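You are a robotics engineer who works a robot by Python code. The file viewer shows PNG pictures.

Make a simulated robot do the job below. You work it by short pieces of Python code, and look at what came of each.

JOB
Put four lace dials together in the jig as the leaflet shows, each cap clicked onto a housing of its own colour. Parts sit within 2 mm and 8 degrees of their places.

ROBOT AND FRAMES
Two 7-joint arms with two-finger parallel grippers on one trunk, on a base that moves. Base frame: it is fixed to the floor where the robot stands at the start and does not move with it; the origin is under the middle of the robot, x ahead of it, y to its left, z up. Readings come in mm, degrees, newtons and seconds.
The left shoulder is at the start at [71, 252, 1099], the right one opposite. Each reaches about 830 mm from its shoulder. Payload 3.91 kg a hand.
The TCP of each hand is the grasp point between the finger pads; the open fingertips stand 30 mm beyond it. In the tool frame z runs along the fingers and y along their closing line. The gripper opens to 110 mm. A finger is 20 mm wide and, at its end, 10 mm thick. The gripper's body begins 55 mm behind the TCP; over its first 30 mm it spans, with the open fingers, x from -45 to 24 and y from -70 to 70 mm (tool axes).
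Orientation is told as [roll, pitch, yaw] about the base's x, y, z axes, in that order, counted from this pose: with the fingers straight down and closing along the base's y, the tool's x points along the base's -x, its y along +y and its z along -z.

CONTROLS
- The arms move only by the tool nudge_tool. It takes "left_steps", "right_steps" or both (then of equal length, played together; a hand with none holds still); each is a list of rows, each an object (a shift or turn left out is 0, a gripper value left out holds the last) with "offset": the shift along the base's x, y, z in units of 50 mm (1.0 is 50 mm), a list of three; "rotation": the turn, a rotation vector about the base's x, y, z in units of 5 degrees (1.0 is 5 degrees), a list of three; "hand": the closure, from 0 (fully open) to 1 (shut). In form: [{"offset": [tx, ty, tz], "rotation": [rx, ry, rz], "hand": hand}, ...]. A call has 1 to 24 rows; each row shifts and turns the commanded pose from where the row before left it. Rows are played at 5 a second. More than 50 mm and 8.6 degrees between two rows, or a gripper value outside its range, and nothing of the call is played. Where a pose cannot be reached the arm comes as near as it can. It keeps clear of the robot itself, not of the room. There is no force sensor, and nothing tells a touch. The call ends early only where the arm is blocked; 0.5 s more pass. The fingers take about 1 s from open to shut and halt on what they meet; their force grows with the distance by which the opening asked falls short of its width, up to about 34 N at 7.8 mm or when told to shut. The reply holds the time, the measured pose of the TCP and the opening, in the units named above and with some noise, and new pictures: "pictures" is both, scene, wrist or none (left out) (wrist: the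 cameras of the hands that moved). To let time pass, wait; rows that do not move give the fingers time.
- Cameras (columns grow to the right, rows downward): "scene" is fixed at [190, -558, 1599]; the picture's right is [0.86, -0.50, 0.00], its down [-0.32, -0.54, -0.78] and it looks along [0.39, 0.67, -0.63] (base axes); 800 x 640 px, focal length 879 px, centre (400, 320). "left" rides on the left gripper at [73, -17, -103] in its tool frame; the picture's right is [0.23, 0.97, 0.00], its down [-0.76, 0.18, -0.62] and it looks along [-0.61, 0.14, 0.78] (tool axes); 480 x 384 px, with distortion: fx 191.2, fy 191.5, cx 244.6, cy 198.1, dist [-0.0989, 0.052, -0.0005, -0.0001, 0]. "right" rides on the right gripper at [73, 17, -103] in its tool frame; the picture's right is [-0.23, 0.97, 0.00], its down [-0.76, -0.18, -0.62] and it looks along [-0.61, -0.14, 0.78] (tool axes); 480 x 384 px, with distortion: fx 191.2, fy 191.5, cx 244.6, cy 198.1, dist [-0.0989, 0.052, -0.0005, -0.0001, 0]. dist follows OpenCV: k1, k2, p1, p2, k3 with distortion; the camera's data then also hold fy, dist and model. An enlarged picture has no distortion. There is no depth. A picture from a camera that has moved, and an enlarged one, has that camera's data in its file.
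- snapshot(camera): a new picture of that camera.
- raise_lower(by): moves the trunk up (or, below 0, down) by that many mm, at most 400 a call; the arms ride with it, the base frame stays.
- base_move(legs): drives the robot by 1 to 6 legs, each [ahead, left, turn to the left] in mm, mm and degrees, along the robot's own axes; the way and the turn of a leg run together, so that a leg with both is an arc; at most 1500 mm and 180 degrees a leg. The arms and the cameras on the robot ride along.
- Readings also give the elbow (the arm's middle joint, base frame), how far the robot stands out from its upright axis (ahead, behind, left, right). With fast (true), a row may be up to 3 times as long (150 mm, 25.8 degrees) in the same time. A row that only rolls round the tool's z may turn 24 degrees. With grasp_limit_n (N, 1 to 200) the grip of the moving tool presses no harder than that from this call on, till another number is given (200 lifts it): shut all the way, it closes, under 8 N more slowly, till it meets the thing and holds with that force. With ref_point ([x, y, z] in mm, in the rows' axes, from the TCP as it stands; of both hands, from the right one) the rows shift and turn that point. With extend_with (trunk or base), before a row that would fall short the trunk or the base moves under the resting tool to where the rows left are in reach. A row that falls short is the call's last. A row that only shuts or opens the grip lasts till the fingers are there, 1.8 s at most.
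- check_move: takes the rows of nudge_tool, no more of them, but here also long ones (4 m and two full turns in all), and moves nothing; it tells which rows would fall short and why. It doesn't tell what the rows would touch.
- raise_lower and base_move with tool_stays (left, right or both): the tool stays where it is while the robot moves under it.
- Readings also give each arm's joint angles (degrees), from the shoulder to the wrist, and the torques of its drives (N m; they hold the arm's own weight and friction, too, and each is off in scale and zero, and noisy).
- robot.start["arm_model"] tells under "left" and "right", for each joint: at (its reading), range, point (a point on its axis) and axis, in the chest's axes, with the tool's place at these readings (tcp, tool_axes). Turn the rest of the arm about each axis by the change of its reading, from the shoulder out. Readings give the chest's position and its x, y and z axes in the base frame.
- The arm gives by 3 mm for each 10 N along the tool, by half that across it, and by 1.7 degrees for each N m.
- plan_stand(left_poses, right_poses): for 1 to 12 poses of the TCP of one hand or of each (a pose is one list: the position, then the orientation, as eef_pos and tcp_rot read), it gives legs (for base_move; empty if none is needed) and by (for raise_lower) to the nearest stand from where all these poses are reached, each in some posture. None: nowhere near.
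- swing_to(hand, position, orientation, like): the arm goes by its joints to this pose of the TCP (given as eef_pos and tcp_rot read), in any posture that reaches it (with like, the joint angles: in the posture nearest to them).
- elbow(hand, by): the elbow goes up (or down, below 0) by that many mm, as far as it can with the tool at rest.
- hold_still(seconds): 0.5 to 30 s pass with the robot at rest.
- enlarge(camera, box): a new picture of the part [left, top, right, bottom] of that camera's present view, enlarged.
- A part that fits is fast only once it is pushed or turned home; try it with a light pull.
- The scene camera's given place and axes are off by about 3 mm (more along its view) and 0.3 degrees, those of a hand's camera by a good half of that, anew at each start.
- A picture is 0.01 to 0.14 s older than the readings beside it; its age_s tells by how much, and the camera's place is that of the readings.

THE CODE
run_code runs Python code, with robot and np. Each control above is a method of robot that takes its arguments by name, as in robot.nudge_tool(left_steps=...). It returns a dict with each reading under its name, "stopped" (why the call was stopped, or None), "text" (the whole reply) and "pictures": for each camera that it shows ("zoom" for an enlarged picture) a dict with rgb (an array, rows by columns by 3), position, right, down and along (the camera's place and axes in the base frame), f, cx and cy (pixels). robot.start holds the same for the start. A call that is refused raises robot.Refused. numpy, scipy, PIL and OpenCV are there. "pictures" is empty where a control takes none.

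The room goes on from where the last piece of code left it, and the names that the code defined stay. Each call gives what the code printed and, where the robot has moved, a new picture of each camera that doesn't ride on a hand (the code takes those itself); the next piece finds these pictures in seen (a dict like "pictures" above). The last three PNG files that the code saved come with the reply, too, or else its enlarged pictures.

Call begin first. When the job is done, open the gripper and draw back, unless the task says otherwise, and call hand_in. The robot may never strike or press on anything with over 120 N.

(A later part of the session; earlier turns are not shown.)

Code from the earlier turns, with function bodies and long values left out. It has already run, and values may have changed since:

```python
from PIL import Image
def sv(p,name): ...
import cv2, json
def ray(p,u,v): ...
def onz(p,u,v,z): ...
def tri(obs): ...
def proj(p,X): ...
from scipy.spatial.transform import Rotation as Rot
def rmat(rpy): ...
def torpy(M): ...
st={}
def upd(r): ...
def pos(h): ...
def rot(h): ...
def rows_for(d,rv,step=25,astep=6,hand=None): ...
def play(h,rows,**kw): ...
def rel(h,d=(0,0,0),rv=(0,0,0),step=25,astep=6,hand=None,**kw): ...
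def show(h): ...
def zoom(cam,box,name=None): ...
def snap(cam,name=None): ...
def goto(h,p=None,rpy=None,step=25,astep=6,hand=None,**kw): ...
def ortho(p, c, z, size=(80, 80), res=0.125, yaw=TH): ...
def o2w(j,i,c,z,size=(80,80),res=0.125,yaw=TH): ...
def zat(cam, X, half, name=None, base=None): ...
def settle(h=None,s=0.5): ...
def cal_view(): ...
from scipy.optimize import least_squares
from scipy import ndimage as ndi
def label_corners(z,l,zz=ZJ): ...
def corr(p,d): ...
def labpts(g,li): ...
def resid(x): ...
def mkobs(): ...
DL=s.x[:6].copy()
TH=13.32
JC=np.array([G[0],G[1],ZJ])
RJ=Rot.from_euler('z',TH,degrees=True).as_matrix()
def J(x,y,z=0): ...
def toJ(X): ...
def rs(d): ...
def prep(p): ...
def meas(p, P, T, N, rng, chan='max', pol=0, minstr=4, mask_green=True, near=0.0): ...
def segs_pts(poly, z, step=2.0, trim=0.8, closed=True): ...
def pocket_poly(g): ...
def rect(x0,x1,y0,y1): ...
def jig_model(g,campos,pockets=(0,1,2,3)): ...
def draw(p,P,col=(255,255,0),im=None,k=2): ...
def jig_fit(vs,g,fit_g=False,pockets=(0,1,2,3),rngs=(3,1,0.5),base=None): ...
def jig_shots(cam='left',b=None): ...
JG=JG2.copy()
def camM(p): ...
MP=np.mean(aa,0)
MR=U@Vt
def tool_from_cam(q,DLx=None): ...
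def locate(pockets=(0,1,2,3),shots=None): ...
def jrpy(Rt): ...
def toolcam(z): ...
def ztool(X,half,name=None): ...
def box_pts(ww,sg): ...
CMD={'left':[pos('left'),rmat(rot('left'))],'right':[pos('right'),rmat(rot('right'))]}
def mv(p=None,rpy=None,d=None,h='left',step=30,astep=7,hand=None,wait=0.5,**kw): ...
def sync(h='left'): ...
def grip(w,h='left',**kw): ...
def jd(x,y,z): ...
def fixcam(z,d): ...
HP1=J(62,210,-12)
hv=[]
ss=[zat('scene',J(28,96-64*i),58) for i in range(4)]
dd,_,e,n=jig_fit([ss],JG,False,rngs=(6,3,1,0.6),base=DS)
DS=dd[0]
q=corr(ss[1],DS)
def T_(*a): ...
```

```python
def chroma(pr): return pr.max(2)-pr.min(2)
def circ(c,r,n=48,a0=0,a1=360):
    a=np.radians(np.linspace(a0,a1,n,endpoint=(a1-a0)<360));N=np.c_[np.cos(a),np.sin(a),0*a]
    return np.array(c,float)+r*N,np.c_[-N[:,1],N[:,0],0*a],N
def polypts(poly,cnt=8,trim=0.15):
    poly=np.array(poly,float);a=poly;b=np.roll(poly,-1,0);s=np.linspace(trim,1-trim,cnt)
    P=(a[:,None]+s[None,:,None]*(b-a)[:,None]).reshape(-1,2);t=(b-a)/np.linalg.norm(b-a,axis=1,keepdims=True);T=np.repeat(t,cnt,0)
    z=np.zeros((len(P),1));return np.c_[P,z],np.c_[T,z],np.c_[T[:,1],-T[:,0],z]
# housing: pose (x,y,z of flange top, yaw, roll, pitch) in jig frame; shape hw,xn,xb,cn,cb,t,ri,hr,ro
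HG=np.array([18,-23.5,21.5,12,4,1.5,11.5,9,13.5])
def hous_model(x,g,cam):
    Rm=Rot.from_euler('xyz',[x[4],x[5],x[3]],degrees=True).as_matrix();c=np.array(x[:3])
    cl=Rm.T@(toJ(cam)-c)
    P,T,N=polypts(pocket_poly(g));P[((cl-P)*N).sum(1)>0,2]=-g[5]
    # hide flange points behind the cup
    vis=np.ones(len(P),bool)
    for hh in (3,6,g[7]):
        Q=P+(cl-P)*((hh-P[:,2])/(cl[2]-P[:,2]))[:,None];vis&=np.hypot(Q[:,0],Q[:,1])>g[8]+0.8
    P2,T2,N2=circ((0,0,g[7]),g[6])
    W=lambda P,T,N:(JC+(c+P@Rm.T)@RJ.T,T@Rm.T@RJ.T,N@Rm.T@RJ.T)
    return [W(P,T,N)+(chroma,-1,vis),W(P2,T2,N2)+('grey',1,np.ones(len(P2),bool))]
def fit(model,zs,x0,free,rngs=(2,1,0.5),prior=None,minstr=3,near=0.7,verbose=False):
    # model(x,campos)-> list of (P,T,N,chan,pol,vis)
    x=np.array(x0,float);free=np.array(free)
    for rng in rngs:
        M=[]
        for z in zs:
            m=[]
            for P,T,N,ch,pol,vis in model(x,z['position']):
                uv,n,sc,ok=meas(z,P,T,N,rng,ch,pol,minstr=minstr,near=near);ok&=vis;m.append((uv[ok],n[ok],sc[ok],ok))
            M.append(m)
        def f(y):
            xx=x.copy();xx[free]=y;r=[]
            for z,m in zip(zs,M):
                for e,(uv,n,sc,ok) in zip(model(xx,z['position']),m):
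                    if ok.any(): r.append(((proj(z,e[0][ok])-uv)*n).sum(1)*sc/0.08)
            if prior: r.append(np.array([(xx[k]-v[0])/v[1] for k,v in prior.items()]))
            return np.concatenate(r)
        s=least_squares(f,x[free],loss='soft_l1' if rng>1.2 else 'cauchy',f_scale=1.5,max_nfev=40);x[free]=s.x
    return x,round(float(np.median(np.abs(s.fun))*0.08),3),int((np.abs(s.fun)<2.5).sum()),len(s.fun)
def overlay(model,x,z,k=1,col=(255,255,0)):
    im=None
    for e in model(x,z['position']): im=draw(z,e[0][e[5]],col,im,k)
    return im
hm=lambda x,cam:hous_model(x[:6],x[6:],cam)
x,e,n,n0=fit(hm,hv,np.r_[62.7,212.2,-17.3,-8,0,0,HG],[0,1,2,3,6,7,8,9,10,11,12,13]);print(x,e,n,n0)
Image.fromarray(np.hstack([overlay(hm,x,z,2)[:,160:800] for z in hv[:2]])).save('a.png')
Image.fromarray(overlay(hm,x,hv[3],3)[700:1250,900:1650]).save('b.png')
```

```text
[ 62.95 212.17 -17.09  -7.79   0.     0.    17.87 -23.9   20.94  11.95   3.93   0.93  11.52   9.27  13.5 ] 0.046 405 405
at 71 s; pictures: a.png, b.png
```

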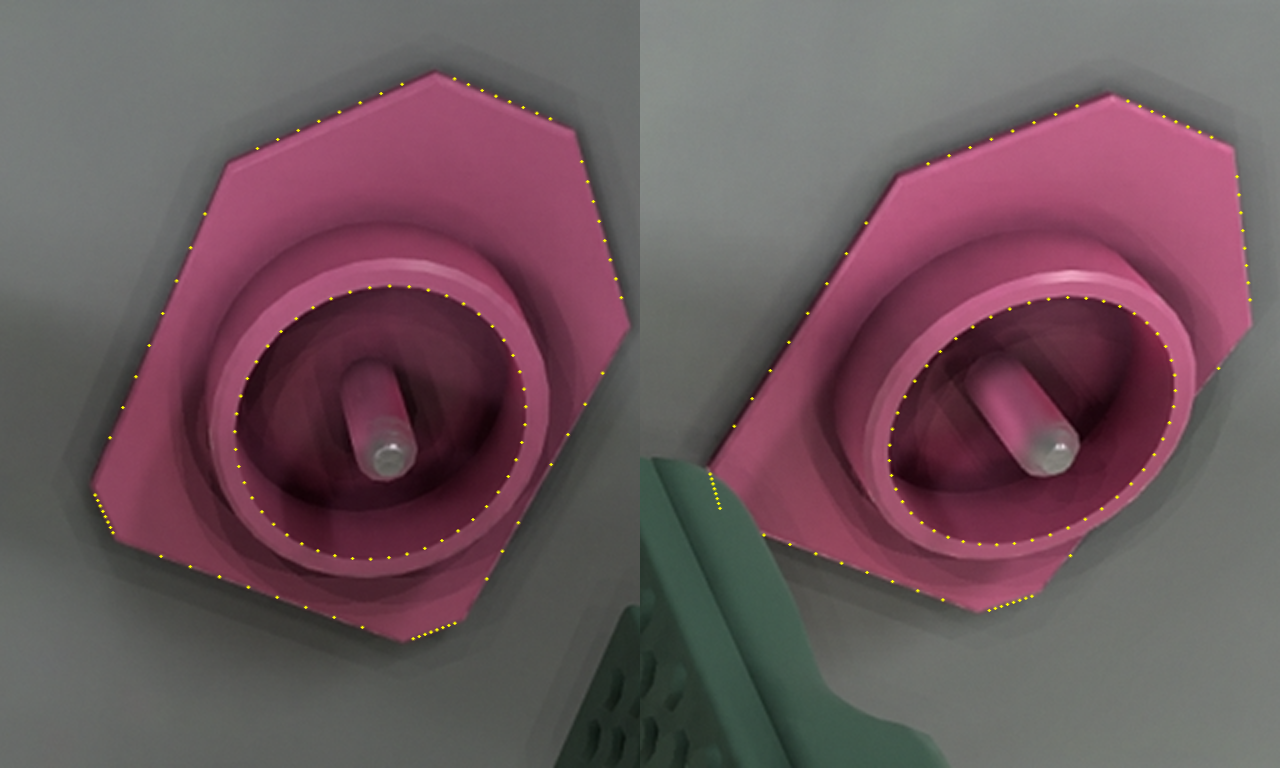

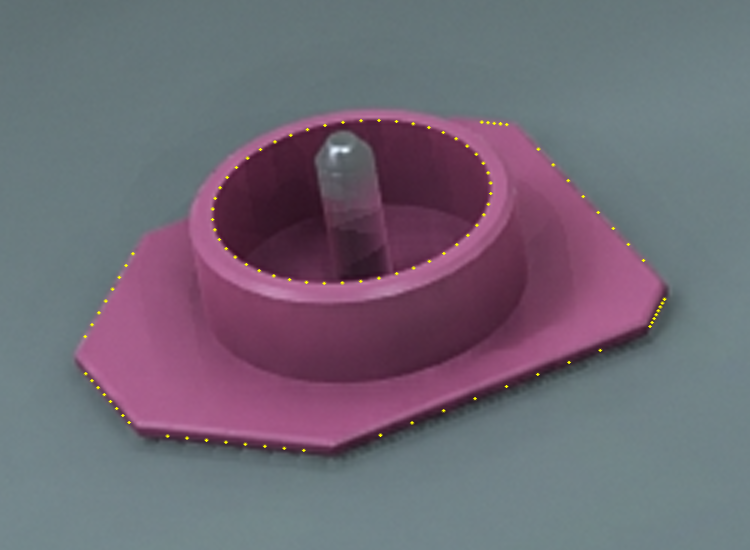

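```python
HG=x[6:].copy()
q=corr(ss[1],DS)
for zz in(-18,-19,-20): print(zz,proj(q,J(-10,130,zz)))
def mount(): return MP+MR@DL[:3], MR@Rot.from_rotvec(np.radians(DL[3:6])).as_matrix()
def ascmd(z):
    # picture with the camera placed from the commanded position and the read orientation
    q=corr(z,DL);mp,mr=mount();Rt=camM(q)@mr.T
    q['position']=CMD['left'][0]+Rt@mp;return q
def look(X,half,name=None):
    b=ascmd(snap('left'));return ascmd(zat('left',X,half,name,base=b))
def here(): return toJ(CMD['left'][0])
def cyaw(): return torpy(CMD['left'][1])[2]-TH
def mj(x,y,z,yaw=None,**kw): return mv(J(x,y,z),None if yaw is None else (0,0,TH+yaw),**kw)
def find_h(x0,rngs=(3,1.5,0.7,0.5),free=(0,1,2,3),half=36):
    z=look(J(x0[0],x0[1],x0[2]+3),half);m=lambda x,c:hous_model(x,HG,c)
    x,e,n,n0=fit(m,[z],np.r_[x0,0,0][:6],list(free),rngs,prior={2:(x0[2],1.0)})
    print('housing',x,e,n,n0);return x,overlay(m,x,z,2)
def savel(name,*ims):
    h=max(i.shape[0] for i in ims)
    Image.fromarray(np.hstack([np.pad(i,((0,h-i.shape[0]),(0,0),(0,0))) for i in ims])).save(name)
grip(46)
mj(63,212.2,70,-7.8);mj(63,212.2,45)
xh,im=find_h([63,212.2,-17.1,-7.8]);savel('a.png',im);show('left')
```

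```text
-18 [[ 47.4  248.54]]
-19 [[ 47.98 251.79]]
-20 [[ 48.56 255.05]]
housing [ 63.43 212.27 -16.71  -8.15   0.     0.  ] 0.02 113 113
left [477.1 499.2 862.3] [-0.2  0.3  5.6] 46.7 t 76.5
at 76 s; pictures: scene, a.png
```

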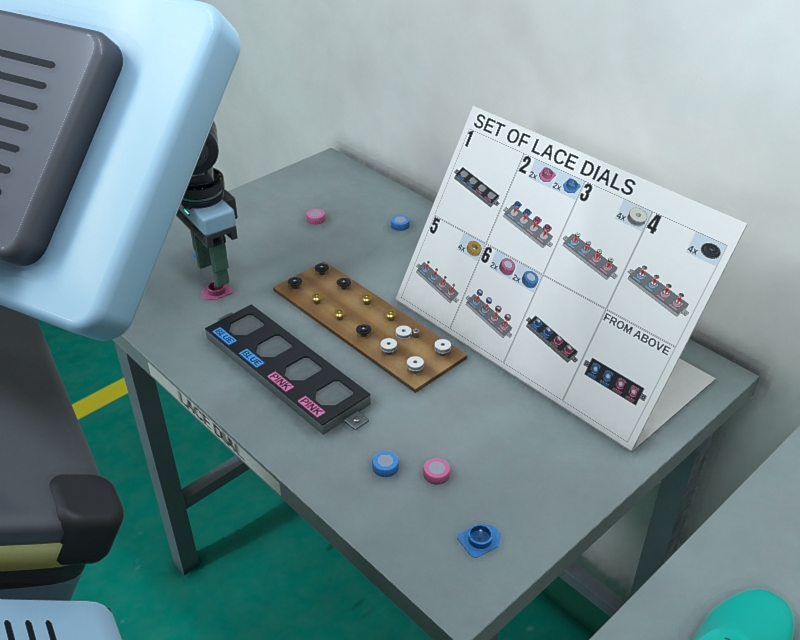

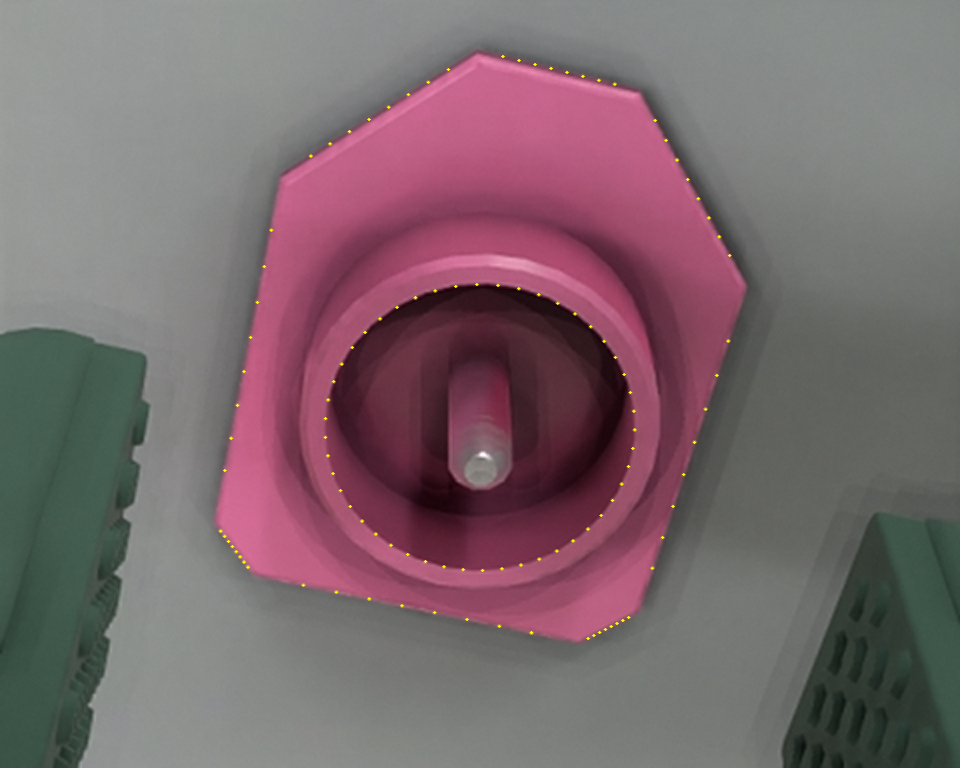

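```python
def level(yaw):
    CMD['left'][1]=rmat(rot('left'));mv(None,(0,0,TH+yaw))
level(xh[3])
mj(xh[0],xh[1],xh[2]+39,step=12)
xh,im=find_h(xh[:4],rngs=(1.5,0.7,0.5));show('left');print(here())
mj(xh[0],xh[1],xh[2]+32.5,step=5)
xh,im=find_h(xh[:4],rngs=(1.5,0.7,0.5));print(here()-xh[:3])
print('w',grip(0,grasp_limit_n=15))
xg,im=find_h(xh[:4],rngs=(1.5,0.7,0.5),free=range(6));print(here()-xg[:3])
mv(d=(0,0,10),step=5);mv(d=(0,0,30),step=15)
xg,im2=find_h(np.r_[xg[:2],xg[2]+40,xg[3]],rngs=(1.5,0.7,0.5),free=range(6));print(here()-xg[:3]);show('left')
savel('a.png',im[:,150:830],im2[:,150:830])
```

```text
housing [ 63.48 212.74 -16.77  -8.17   0.     0.  ] 0.016 113 113
left [477.1 499.9 839.7] [ 0.1 -0.2  5.3] 46.7 t 78.8
[ 63.43 212.27  22.29]
housing [ 62.77 212.48 -16.7   -8.07   0.     0.  ] 0.02 113 113
[ 0.7   0.26 32.43]
w 26.2
housing [ 62.9  212.82 -16.93  -8.18   0.19  -0.1 ] 0.017 78 84
[ 0.58 -0.08 32.67]
housing [ 62.73 212.87  23.43  -8.21   0.22  -0.06] 0.015 79 83
[ 0.75 -0.13 32.3 ]
left [477.2 499.3 872.7] [ 0.1 -0.1  5.3] 26.2 t 84.9
at 85 s; pictures: scene, a.png
```

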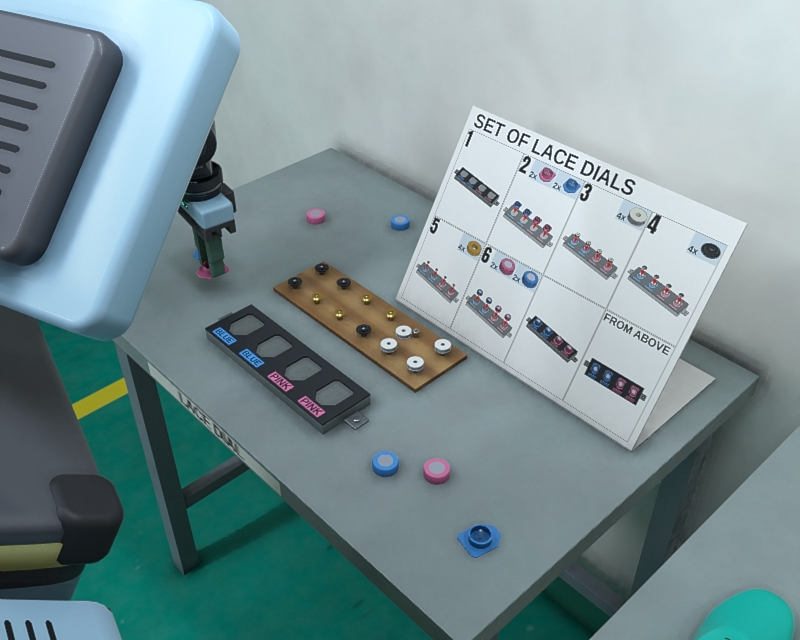

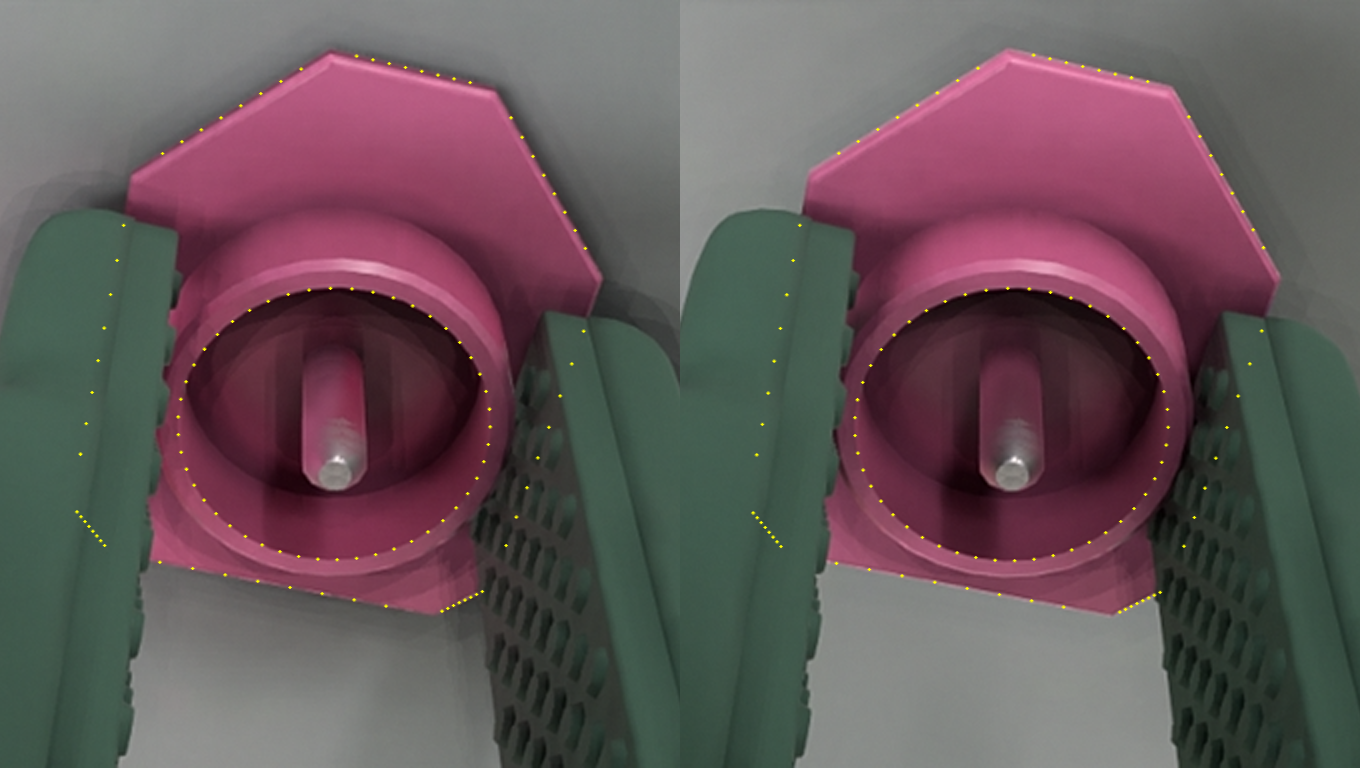

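```python
empty=[0,1,2,3]
def PK(i): return np.array([36.0,96-64*i])
def loc(pockets,resync=True):
    b=snap('left');shots=jig_shots(b=b)
    # start from the commanded position, which is better than the noisy reading
    sh=ascmd(shots[0])['position']-corr(shots[0],DL)['position']
    for z in shots: z['position']=z['position']+sh
    d,_,e,n=jig_fit([shots],JG,False,pockets,rngs=(2.5,1,0.5))
    q=fixcam(shots[0],d[0]);p,Rt=tool_from_cam(q)
    def fix(z):
        z=dict(z)
        for k in('position','right','down','along'): z[k]=q[k]
        return z
    bb=fix(b)
    def lk(X,half,name=None): return fix(zat('left',X,half,name,base=bb))
    return dict(p=toJ(p),R=Rt,rpy=jrpy(Rt),e=e,n=n,look=lk,dev=toJ(p)-here())
def held_h(i,off=32.4):
    Lc=loc([k for k in empty if k!=i]);p=Lc['p']
    z=Lc['look'](J(p[0],p[1],p[2]-off+3),36);m=lambda x,c:hous_model(x,HG,c)
    x,e,n,n0=fit(m,[z],np.r_[p[0],p[1],p[2]-off,Lc['rpy'][2],0,0],list(range(6)),(2,1,0.5),prior={2:(p[2]-off,0.7),4:(0,0.7),5:(0,0.7)})
    print('tcp',p,Lc['rpy'],'dev',Lc['dev'],round(Lc['e'],3),Lc['n'],'| held',x,e,n,'| err',x[:2]-PK(i))
    return x,overlay(m,x,z,2),Lc
i=3
mj(36.7,PK(i)[1],58,0);mj(36.7,PK(i)[1],39.5,step=12)
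x,im,Lc=held_h(i)
mv(d=jd(*(PK(i)-x[:2]),0),rpy=(0,0,TH+cyaw()-x[3]))
x,im,Lc=held_h(i);savel('a.png',im)
zat('scene',J(36,PK(i)[1],5),40,'b.png');
```

```text
tcp [ 36.35 -96.77  39.08] [ 0.12 -0.24 -0.19] dev [-0.35 -0.77 -0.42] 0.04 589 | held [ 35.75 -96.77   6.6   -0.22   0.3   -0.28] 0.025 79 | err [-0.25 -0.77]
tcp [ 36.29 -95.36  39.13] [ 0.11 -0.24  0.31] dev [-0.66 -0.13 -0.37] 0.037 588 | held [ 35.69 -95.37   6.65   0.29   0.3   -0.29] 0.026 79 | err [-0.31  0.63]
at 90 s; pictures: scene, a.png, b.png
```

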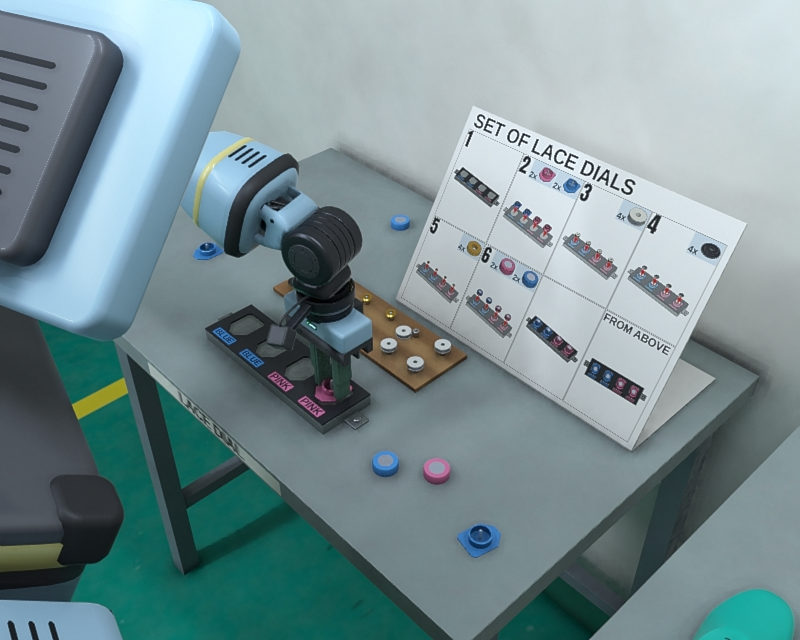

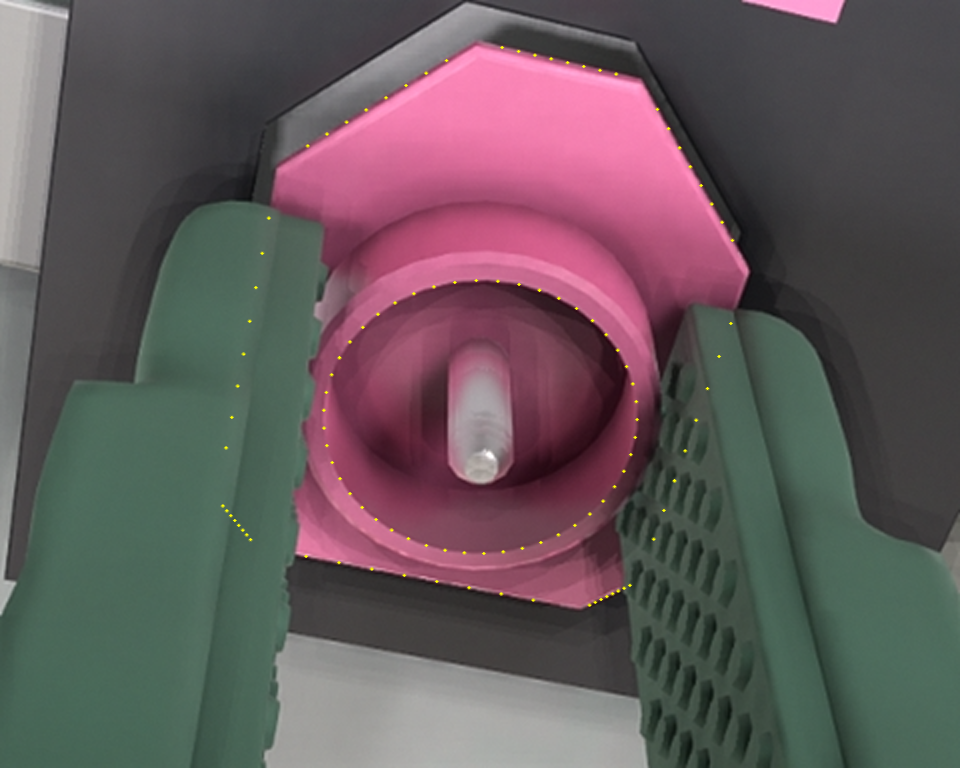

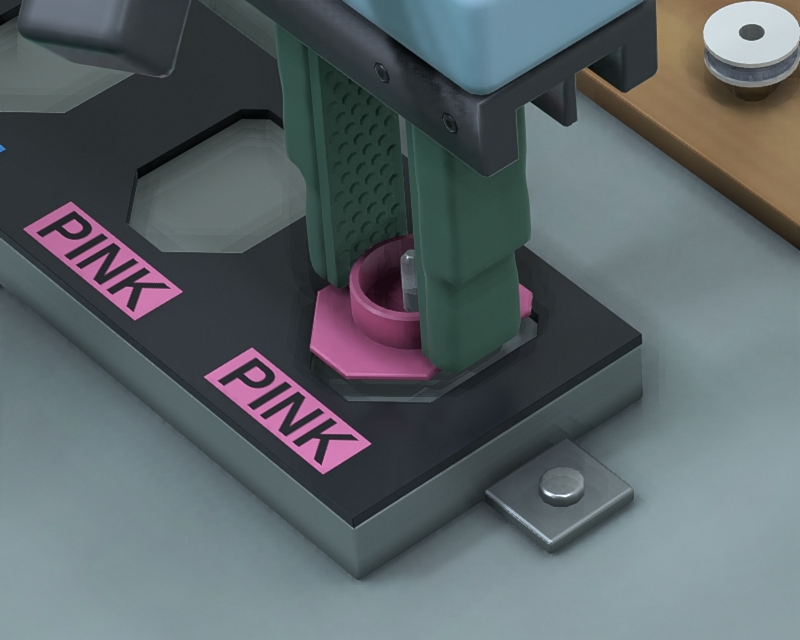

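```python
def servo_h(i,zt,tol=0.3,x=None,nmax=7):
    for k in range(nmax):
        if x is not None:
            e=PK(i)-x[:2]
            if k>0 and np.abs(e).max()<tol and abs(x[3])<0.6 and abs(x[2]-zt)<0.5: break
            g=0.75 if np.abs(e).max()<1 else 1
            mv(d=jd(g*e[0],g*e[1],zt-x[2]),rpy=(0,0,TH+cyaw()-(x[3] if abs(x[3])>0.45 else 0)),step=5)
        x,im,Lc=held_h(i)
    return x,im
x,im=servo_h(i,3.0,x=x)
if np.abs(PK(i)-x[:2]).max()<0.35:
    mv(d=(0,0,-2.5),step=1.5);x,im,Lc=held_h(i)
savel('a.png',im)
```

```text
tcp [ 36.73 -95.8   35.53] [ 0.11 -0.25  0.31] dev [-0.45 -0.1  -0.32] 0.039 590 | held [ 36.26 -95.79   2.87   0.15   0.27  -0.35] 0.022 79 | err [0.26 0.21]
tcp [ 36.81 -95.78  33.52] [ 0.11 -0.25  0.32] dev [-0.37 -0.08  0.17] 0.039 596 | held [ 36.45 -95.73   0.68   0.11   0.32  -0.38] 0.019 79 | err [0.45 0.27]
at 92 s; pictures: scene, a.png
```

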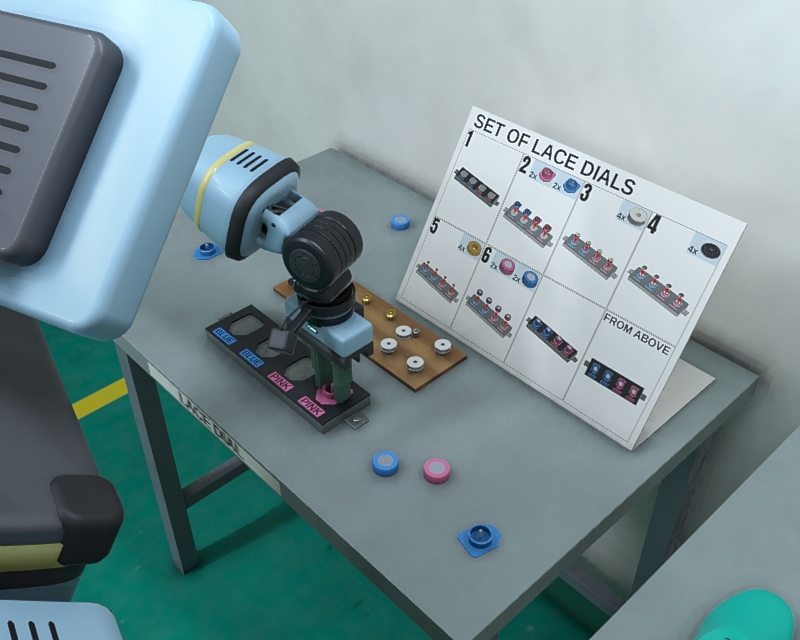

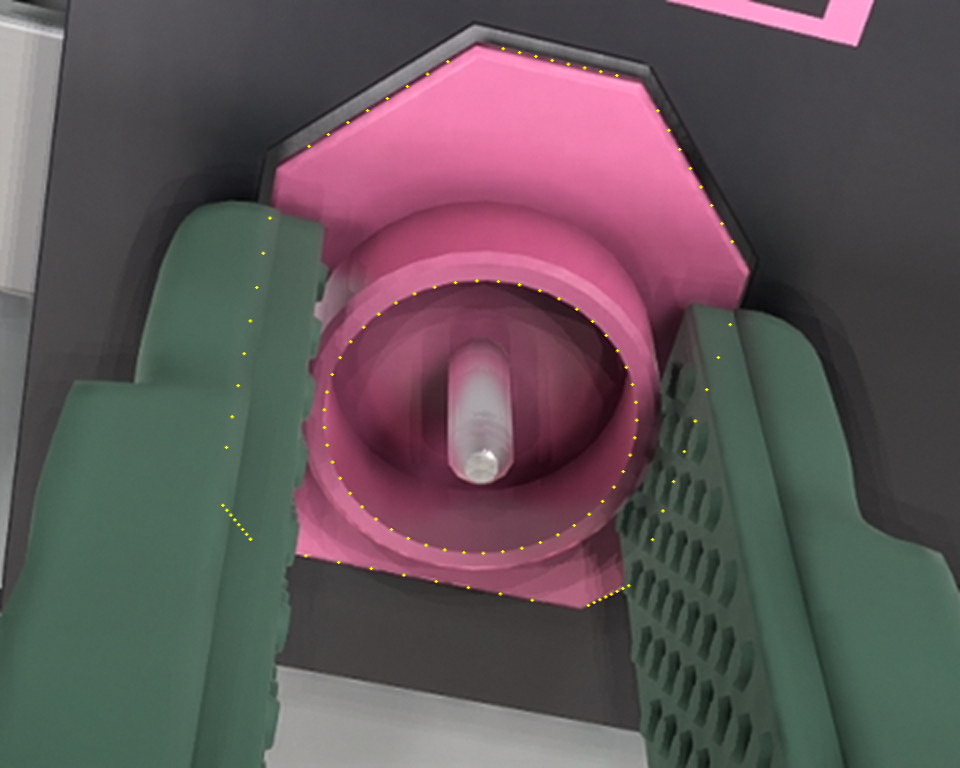

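```python
mv(d=jd(-0.2,-0.1,-2.0),step=1.5);x,im,Lc=held_h(i)
if x[2]<-0.4:
    print(grip(40))
    mv(d=(0,0,30),step=10)
    empty.remove(i)
    def seat_h(i):
        Lc=loc(empty);z=Lc['look'](J(*PK(i),2),36);m=lambda x,c:hous_model(x,HG,c)
        x,e,n,n0=fit(m,[z],np.r_[PK(i),-1.1,0,0,0],list(range(6)),(1.5,0.7,0.5),prior={2:(-1.1,0.7),4:(0,1),5:(0,1)})
        print('seated',i,x,e,n,'err',x[:2]-PK(i));return x,overlay(m,x,z,2)
    x,im=seat_h(i)
savel('a.png',im);zat('scene',J(36,PK(i)[1],5),40,'b.png');
```

```text
tcp [ 36.09 -96.54  31.61] [ 0.11 -0.25  0.32] dev [-0.88 -0.74  0.27] 0.041 585 | held [ 36.25 -96.35  -2.05  -0.62   0.31  -0.67] 0.065 75 | err [ 0.25 -0.35]
40.1
seated 3 [ 36.01 -96.39  -1.88   0.06   0.2   -0.34] 0.036 107 err [ 0.01 -0.39]
at 96 s; pictures: scene, a.png, b.png
```

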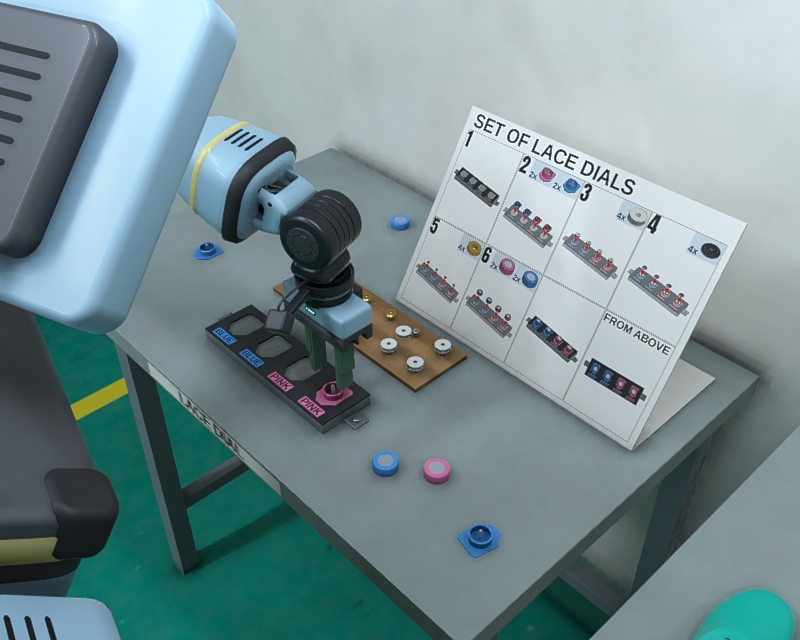

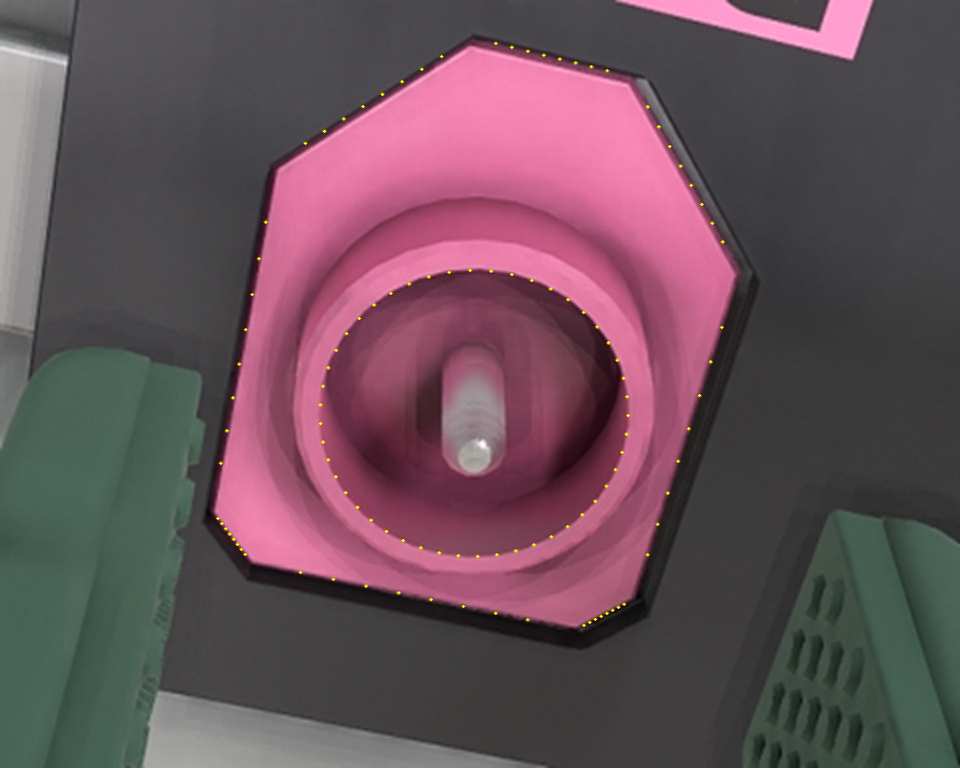

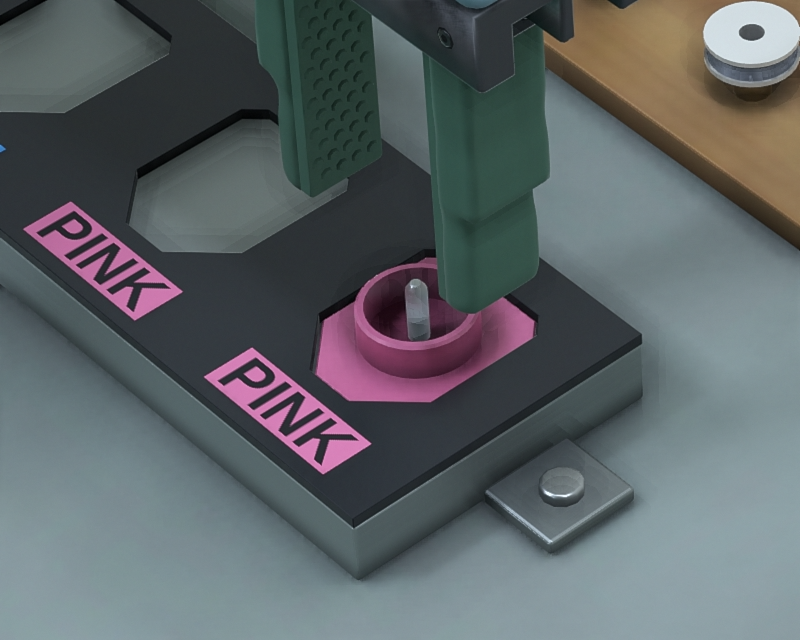

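```python
def coarse_h(z,g,zf=-17.1):
    res=0.4;size=(80,80);c=J(g[0],g[1],zf)
    im=ortho(z,c,c[2],size,res,TH).astype(int)
    m=((im.max(2)-im.min(2))>35)&(im[...,1]<np.maximum(im[...,0],im[...,2]))
    m=ndi.binary_fill_holes(ndi.binary_closing(m,iterations=2));lb,n=ndi.label(m);m=lb==(1+np.argmax(ndi.sum(m,lb,range(1,n+1))))
    cm=np.array(ndi.center_of_mass(m));cam=toJ(z['position']);best=None
    def rend(x,y,yaw):
        a=np.radians(yaw);Rm=np.array([[np.cos(a),-np.sin(a)],[np.sin(a),np.cos(a)]])
        px=lambda P:np.round(np.c_[100-(P[:,1]-g[1])/res,100-(P[:,0]-g[0])/res]*8).astype(np.int32)
        o=np.zeros((200,200),np.uint8);cv2.fillConvexPoly(o,px(np.array(pocket_poly(HG))@Rm.T+[x,y]),1,8,3)
        Q=circ((x,y,zf+9),13.5,24)[0];Q=cam+(Q-cam)*((zf-cam[2])/(Q[:,2]-cam[2]))[:,None]
        cv2.fillConvexPoly(o,px(Q[:,:2]),1,8,3);return o>0
    for yaw in range(-180,180,3):
        o=rend(g[0],g[1],yaw);d=(cm-np.array(ndi.center_of_mass(o)))*res;x,y=g[0]-d[0],g[1]-d[1]
        o=rend(x,y,yaw);s=(o&m).sum()/(o|m).sum()
        if best is None or s>best[0]: best=(s,x,y,yaw)
    print('coarse',np.array(best));return np.array([best[1],best[2],zf,best[3]])
g=toJ((355,583,805));print(g)
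mj(36,-96,80);grip(46);mj(g[0],g[1],80,step=40)
z=look(J(g[0],g[1],-14),45);x0=coarse_h(z,g)
xh,im=find_h(x0);savel('a.png',im);print(st['left_joint angles'])
```

```text
[-37.5  321.74 -12.94]
coarse [  0.98 -33.47 321.57  33.  ]
housing [-33.43 321.56 -16.8   34.65   0.     0.  ] 0.024 113 113
[-28.2, 78.6, 61.1, 105.8, 84.7, -94.0, 19.3]
at 101 s; pictures: scene, a.png
```

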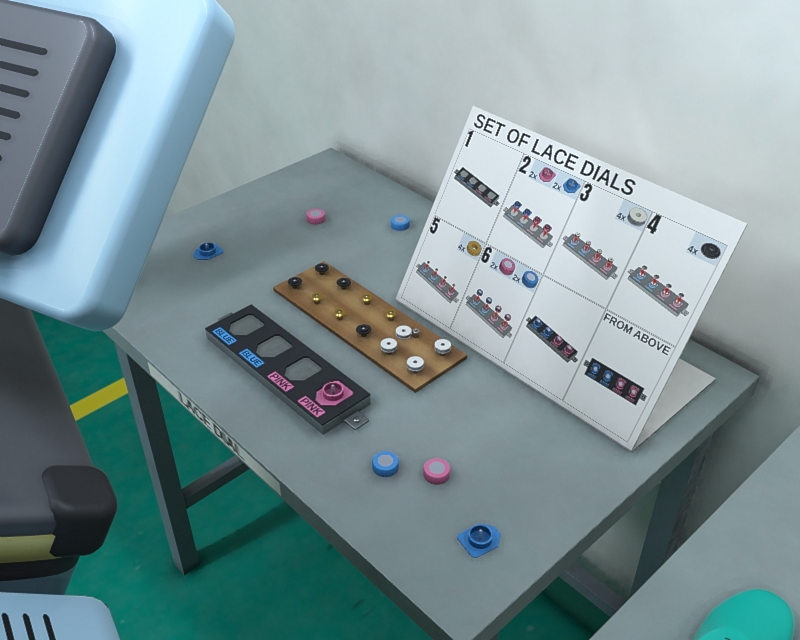

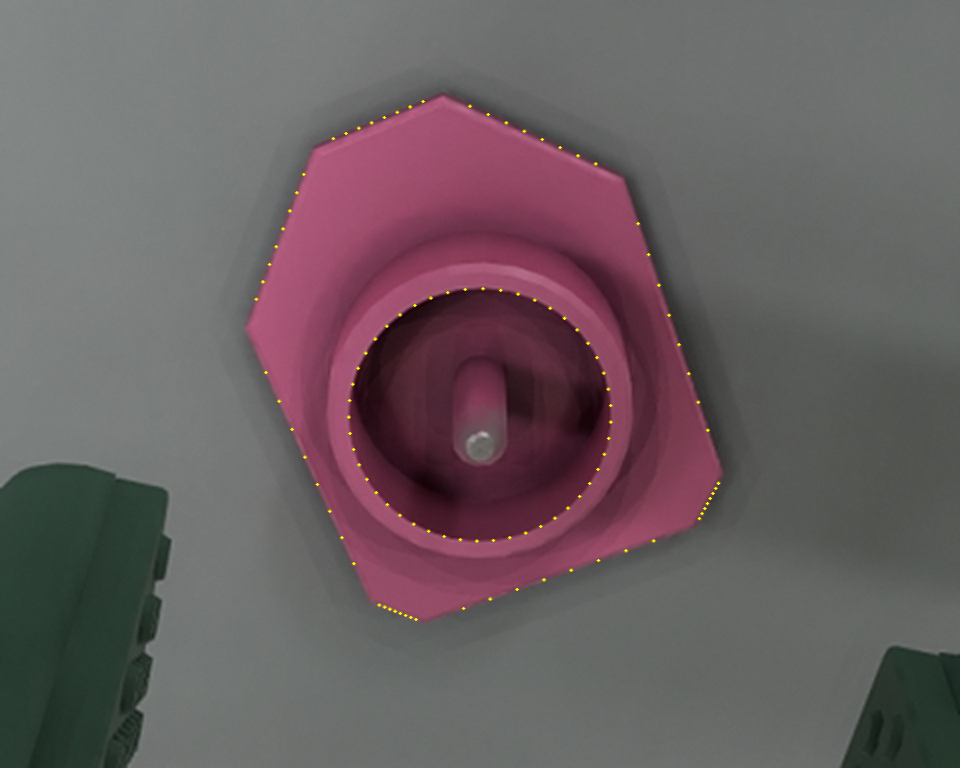

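```python
def pick_h(xh,dyaw=0):
    mj(xh[0],xh[1],here()[2],xh[3]+dyaw);mj(xh[0],xh[1],45,step=20);level(xh[3]+dyaw)
    xh,im=find_h(xh[:4]);assert abs(xh[2]+17)<2.5
    mj(xh[0],xh[1],xh[2]+39,step=12)
    xh,im=find_h(xh[:4],rngs=(1.5,0.7,0.5));assert abs(xh[2]+17)<2.5
    mj(xh[0],xh[1],xh[2]+33,step=5)
    xh,im=find_h(xh[:4],rngs=(1.5,0.7,0.5));print(here()-xh[:3])
    w=grip(0,grasp_limit_n=15);print('w',w);assert 24<w<28
    mv(d=(0,0,10),step=5,wait=0);mv(d=(0,0,40),step=15)
    xg,im2=find_h(np.r_[xh[:2],xh[2]+50,xh[3]],rngs=(1.5,0.7,0.5),free=range(6));print(here()-xg[:3]);show('left')
    return here()-xg[:3],im2
off,im=pick_h(xh)
i=2
mj(36.3,PK(i)[1],66,0);mj(36.3,PK(i)[1],40.5,step=12)
x,im2,Lc=held_h(i,off[2]);savel('a.png',im[:,150:830],im2[:,150:830])
```

```text
housing [-34.27 321.67 -16.26  34.52   0.     0.  ] 0.026 113 113
housing [-34.47 321.18 -16.47  34.45   0.     0.  ] 0.022 110 112
housing [-34.66 321.33 -16.39  34.54   0.     0.  ] 0.022 111 113
[ 0.19 -0.15 32.91]
w 26.1
housing [-34.57 321.12  33.57  34.66  -0.09  -0.11] 0.02 78 83
[ 0.1   0.06 32.96]
left [358.  582.8 883.1] [ 0.2  0.3 47.9] 26.1 t 112.6
tcp [ 35.6  -32.88  40.46] [-0.16  0.09  0.18] dev [-0.7  -0.88 -0.04] 0.027 448 | held [ 35.59 -33.08   7.73   0.03  -0.32  -0.45] 0.026 79 | err [-0.41 -1.08]
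at 118 s; pictures: scene, a.png
```

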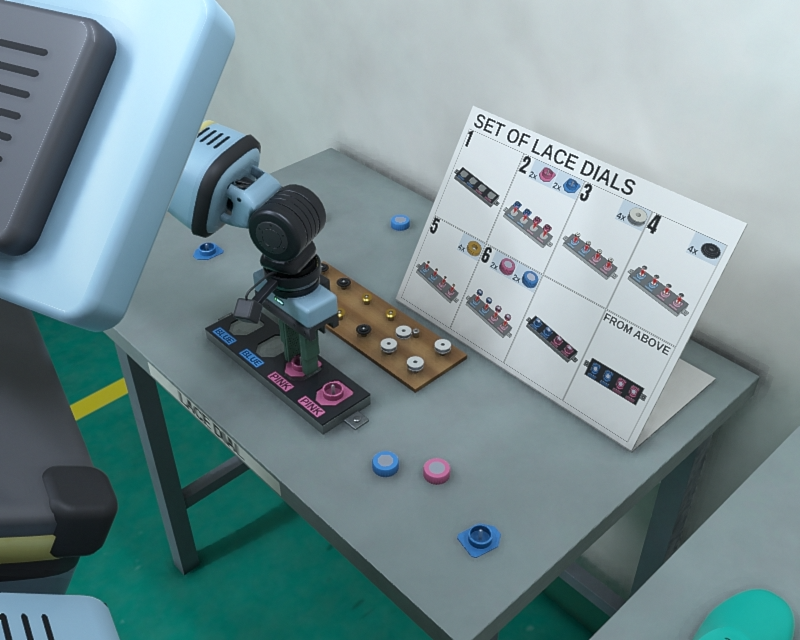

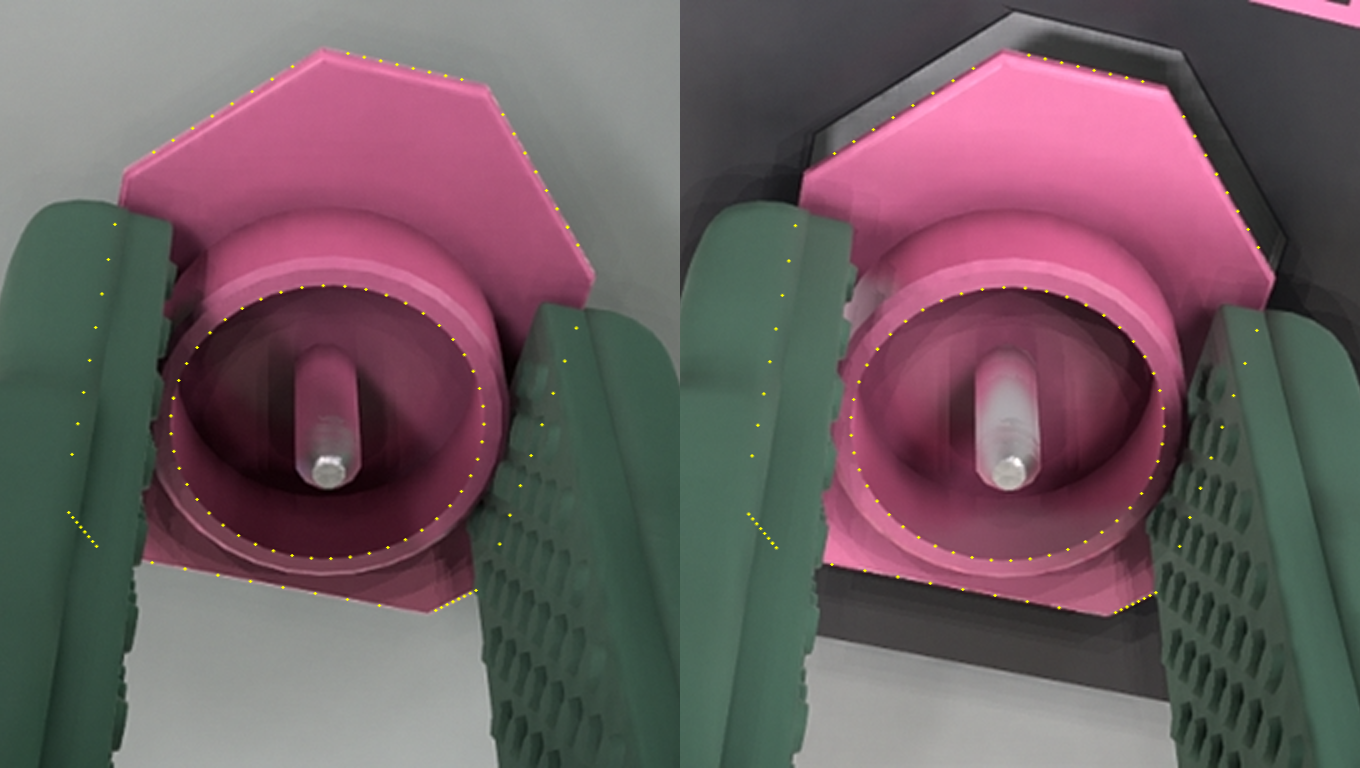

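```python
def place_h(i,x,offz):
    def servo(zt,x,tol=0.3,nmax=8):
        for k in range(nmax):
            e=PK(i)-x[:2]
            if k>0 and np.abs(e).max()<tol and abs(x[3])<0.6 and abs(x[2]-zt)<0.6: return x,im,True
            g=0.75 if np.abs(e).max()<1 else 1
            mv(d=jd(g*e[0],g*e[1],zt-x[2]),rpy=(0,0,TH+cyaw()-(x[3] if abs(x[3])>0.45 else 0)),step=5)
            x,im,Lc=held_h(i,offz)
        return x,im,False
    x,im,ok=servo(2.6,x)
    if not ok: return x,im
    mv(d=(0,0,-2.3),step=1.5);x,im,Lc=held_h(i,offz)
    if x[2]>1.1 or np.abs(x[4:]).max()>1.5: return x,im
    e=PK(i)-x[:2]
    mv(d=jd(e[0]*0.4,e[1]*0.4,-1.4-max(x[2],0)),step=1.5);x,im,Lc=held_h(i,offz)
    if x[2]>-0.5: return x,im
    print(grip(40));mv(d=(0,0,30),step=10);empty.remove(i)
    return seat_h(i)
x,im=place_h(i,x,off[2])
savel('a.png',im);zat('scene',J(36,PK(i)[1],5),40,'b.png');print(empty)
```

```text
tcp [ 36.87 -31.43  35.83] [-0.17  0.09  0.18] dev [ 0.16 -0.52  0.46] 0.026 455 | held [ 36.98 -31.6    2.91  -0.01  -0.28  -0.5 ] 0.017 79 | err [0.98 0.4 ]
tcp [ 35.49 -31.44  35.88] [-0.18  0.06  0.18] dev [-0.48 -0.22  0.82] 0.028 450 | held [ 35.58 -31.61   3.01   0.11  -0.25  -0.5 ] 0.018 79 | err [-0.42  0.39]
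tcp [ 36.2  -32.17  34.8 ] [-0.18  0.09  0.18] dev [-0.09 -0.66  0.16] 0.028 445 | held [ 36.33 -32.34   1.83  -0.04  -0.31  -0.5 ] 0.018 79 | err [ 0.33 -0.34]
tcp [ 35.48 -31.43  35.9 ] [-0.17  0.08  0.19] dev [-0.56 -0.18  0.49] 0.027 449 | held [ 35.55 -31.61   3.05   0.11  -0.26  -0.49] 0.016 79 | err [-0.45  0.39]
tcp [ 36.17 -32.19  35.81] [-0.17  0.09  0.18] dev [-0.2  -0.65  0.85] 0.026 453 | held [ 36.25 -32.37   2.94  -0.    -0.3   -0.48] 0.019 79 | err [ 0.25 -0.37]
tcp [ 35.43 -31.48  34.79] [-0.18  0.09  0.18] dev [-0.76 -0.21  0.17] 0.026 452 | held [ 35.55 -31.65   1.85  -0.06  -0.34  -0.51] 0.018 79 | err [-0.45  0.35]
tcp [ 36.19 -32.16  35.83] [-0.18  0.07  0.19] dev [-0.34 -0.64  0.45] 0.025 455 | held [ 36.26 -32.34   2.97   0.13  -0.25  -0.5 ] 0.018 79 | err [ 0.26 -0.34]
tcp [ 35.84 -31.99  35.43] [-0.18  0.08  0.19] dev [-0.49 -0.72  0.43] 0.029 454 | held [ 35.94 -32.16   2.53   0.1   -0.28  -0.49] 0.019 79 | err [-0.06 -0.16]
[0, 1, 2]
at 126 s; pictures: scene, a.png, b.png
```

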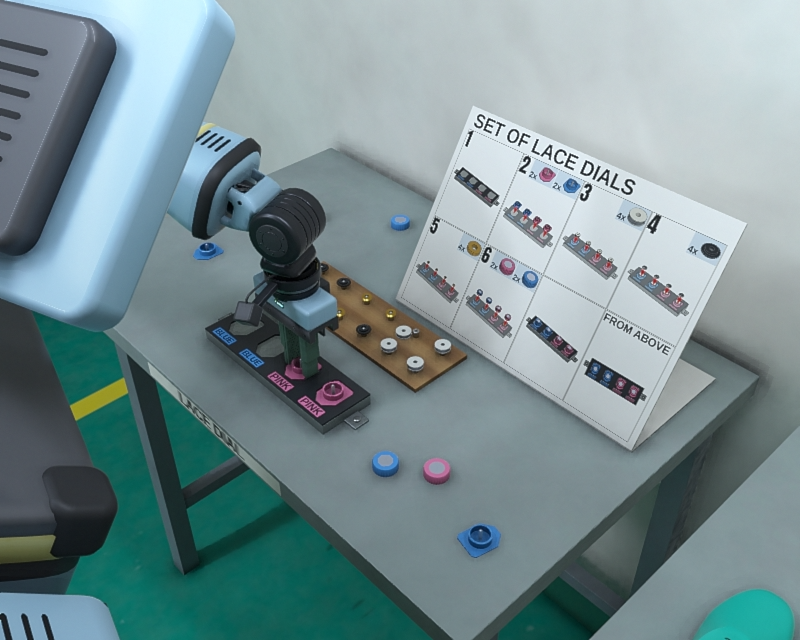

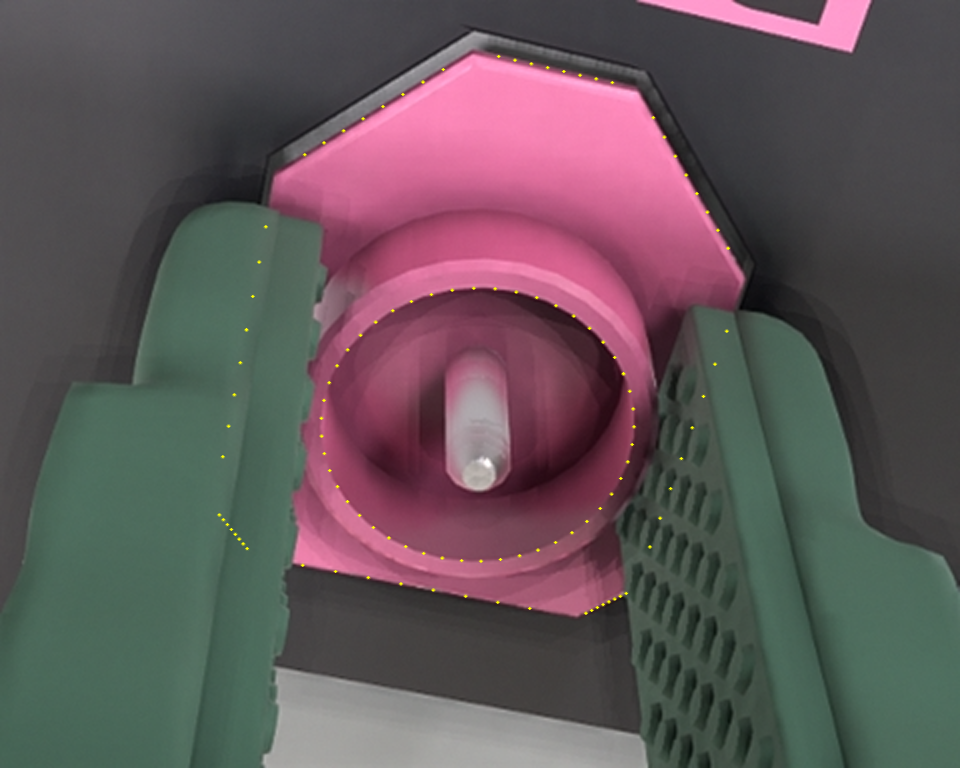

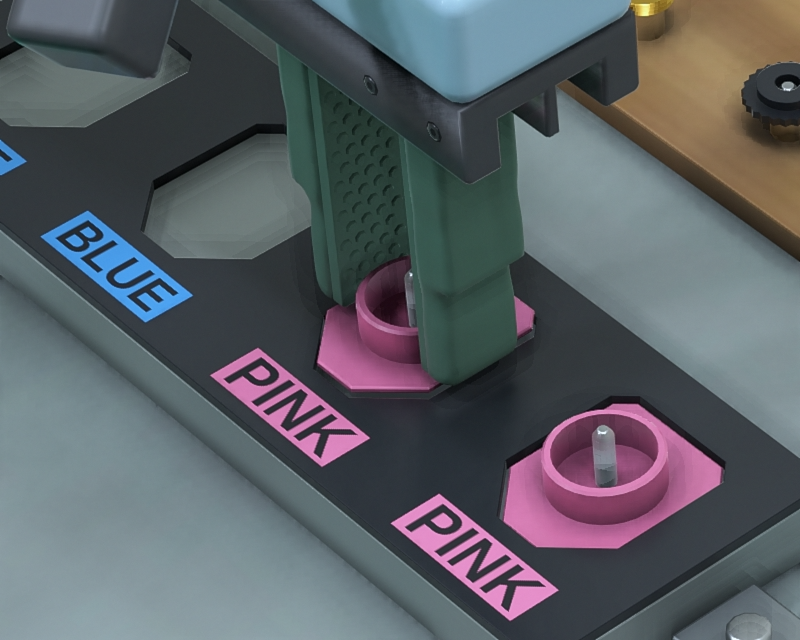

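```python
def place_h(i,x,offz,skip=False):
    im=None
    for k in range(9):
        e=PK(i)-x[:2]
        if np.abs(e).max()<0.42 and abs(x[3])<0.6 and x[2]<3.4: break
        if k==8: return x,im
        c=np.sign(e)*np.maximum(np.abs(e)-0.3,0.1)*(np.abs(e)>0.25)
        mv(d=jd(c[0],c[1],2.6-x[2] if abs(2.6-x[2])>0.7 else 0),rpy=(0,0,TH+cyaw()-(x[3] if abs(x[3])>0.45 else 0)),step=5)
        x,im,Lc=held_h(i,offz)
    mv(d=(0,0,0.3-x[2]),step=1.5);x,im,Lc=held_h(i,offz)
    if x[2]>1.1 or np.abs(x[4:]).max()>1.5: return x,im
    mv(d=jd(0,0,-1.5-x[2]),step=1.5);x,im,Lc=held_h(i,offz)
    if x[2]>-0.5: return x,im
    print(grip(40));mv(d=(0,0,30),step=10);empty.remove(i)
    return seat_h(i)
x,im=place_h(i,x,off[2])
savel('a.png',im);zat('scene',J(36,PK(i)[1],5),40,'b.png');print(empty)
```

```text
tcp [ 35.79 -32.09  33.37] [-0.18  0.08  0.18] dev [-0.54 -0.82  0.6 ] 0.027 448 | held [ 36.1  -32.21   0.14  -0.07  -0.25  -0.62] 0.025 79 | err [ 0.1  -0.21]
tcp [ 35.82 -32.18  32.13] [-0.13  0.09  0.18] dev [-0.51 -0.91  1.  ] 0.027 441 | held [ 36.3  -32.29  -1.52  -0.04  -0.26  -0.43] 0.033 80 | err [ 0.3  -0.29]
40.5
seated 2 [ 36.21 -32.25  -1.57   0.13   0.12  -0.12] 0.03 115 err [ 0.21 -0.25]
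[0, 1]
at 131 s; pictures: scene, a.png, b.png
```

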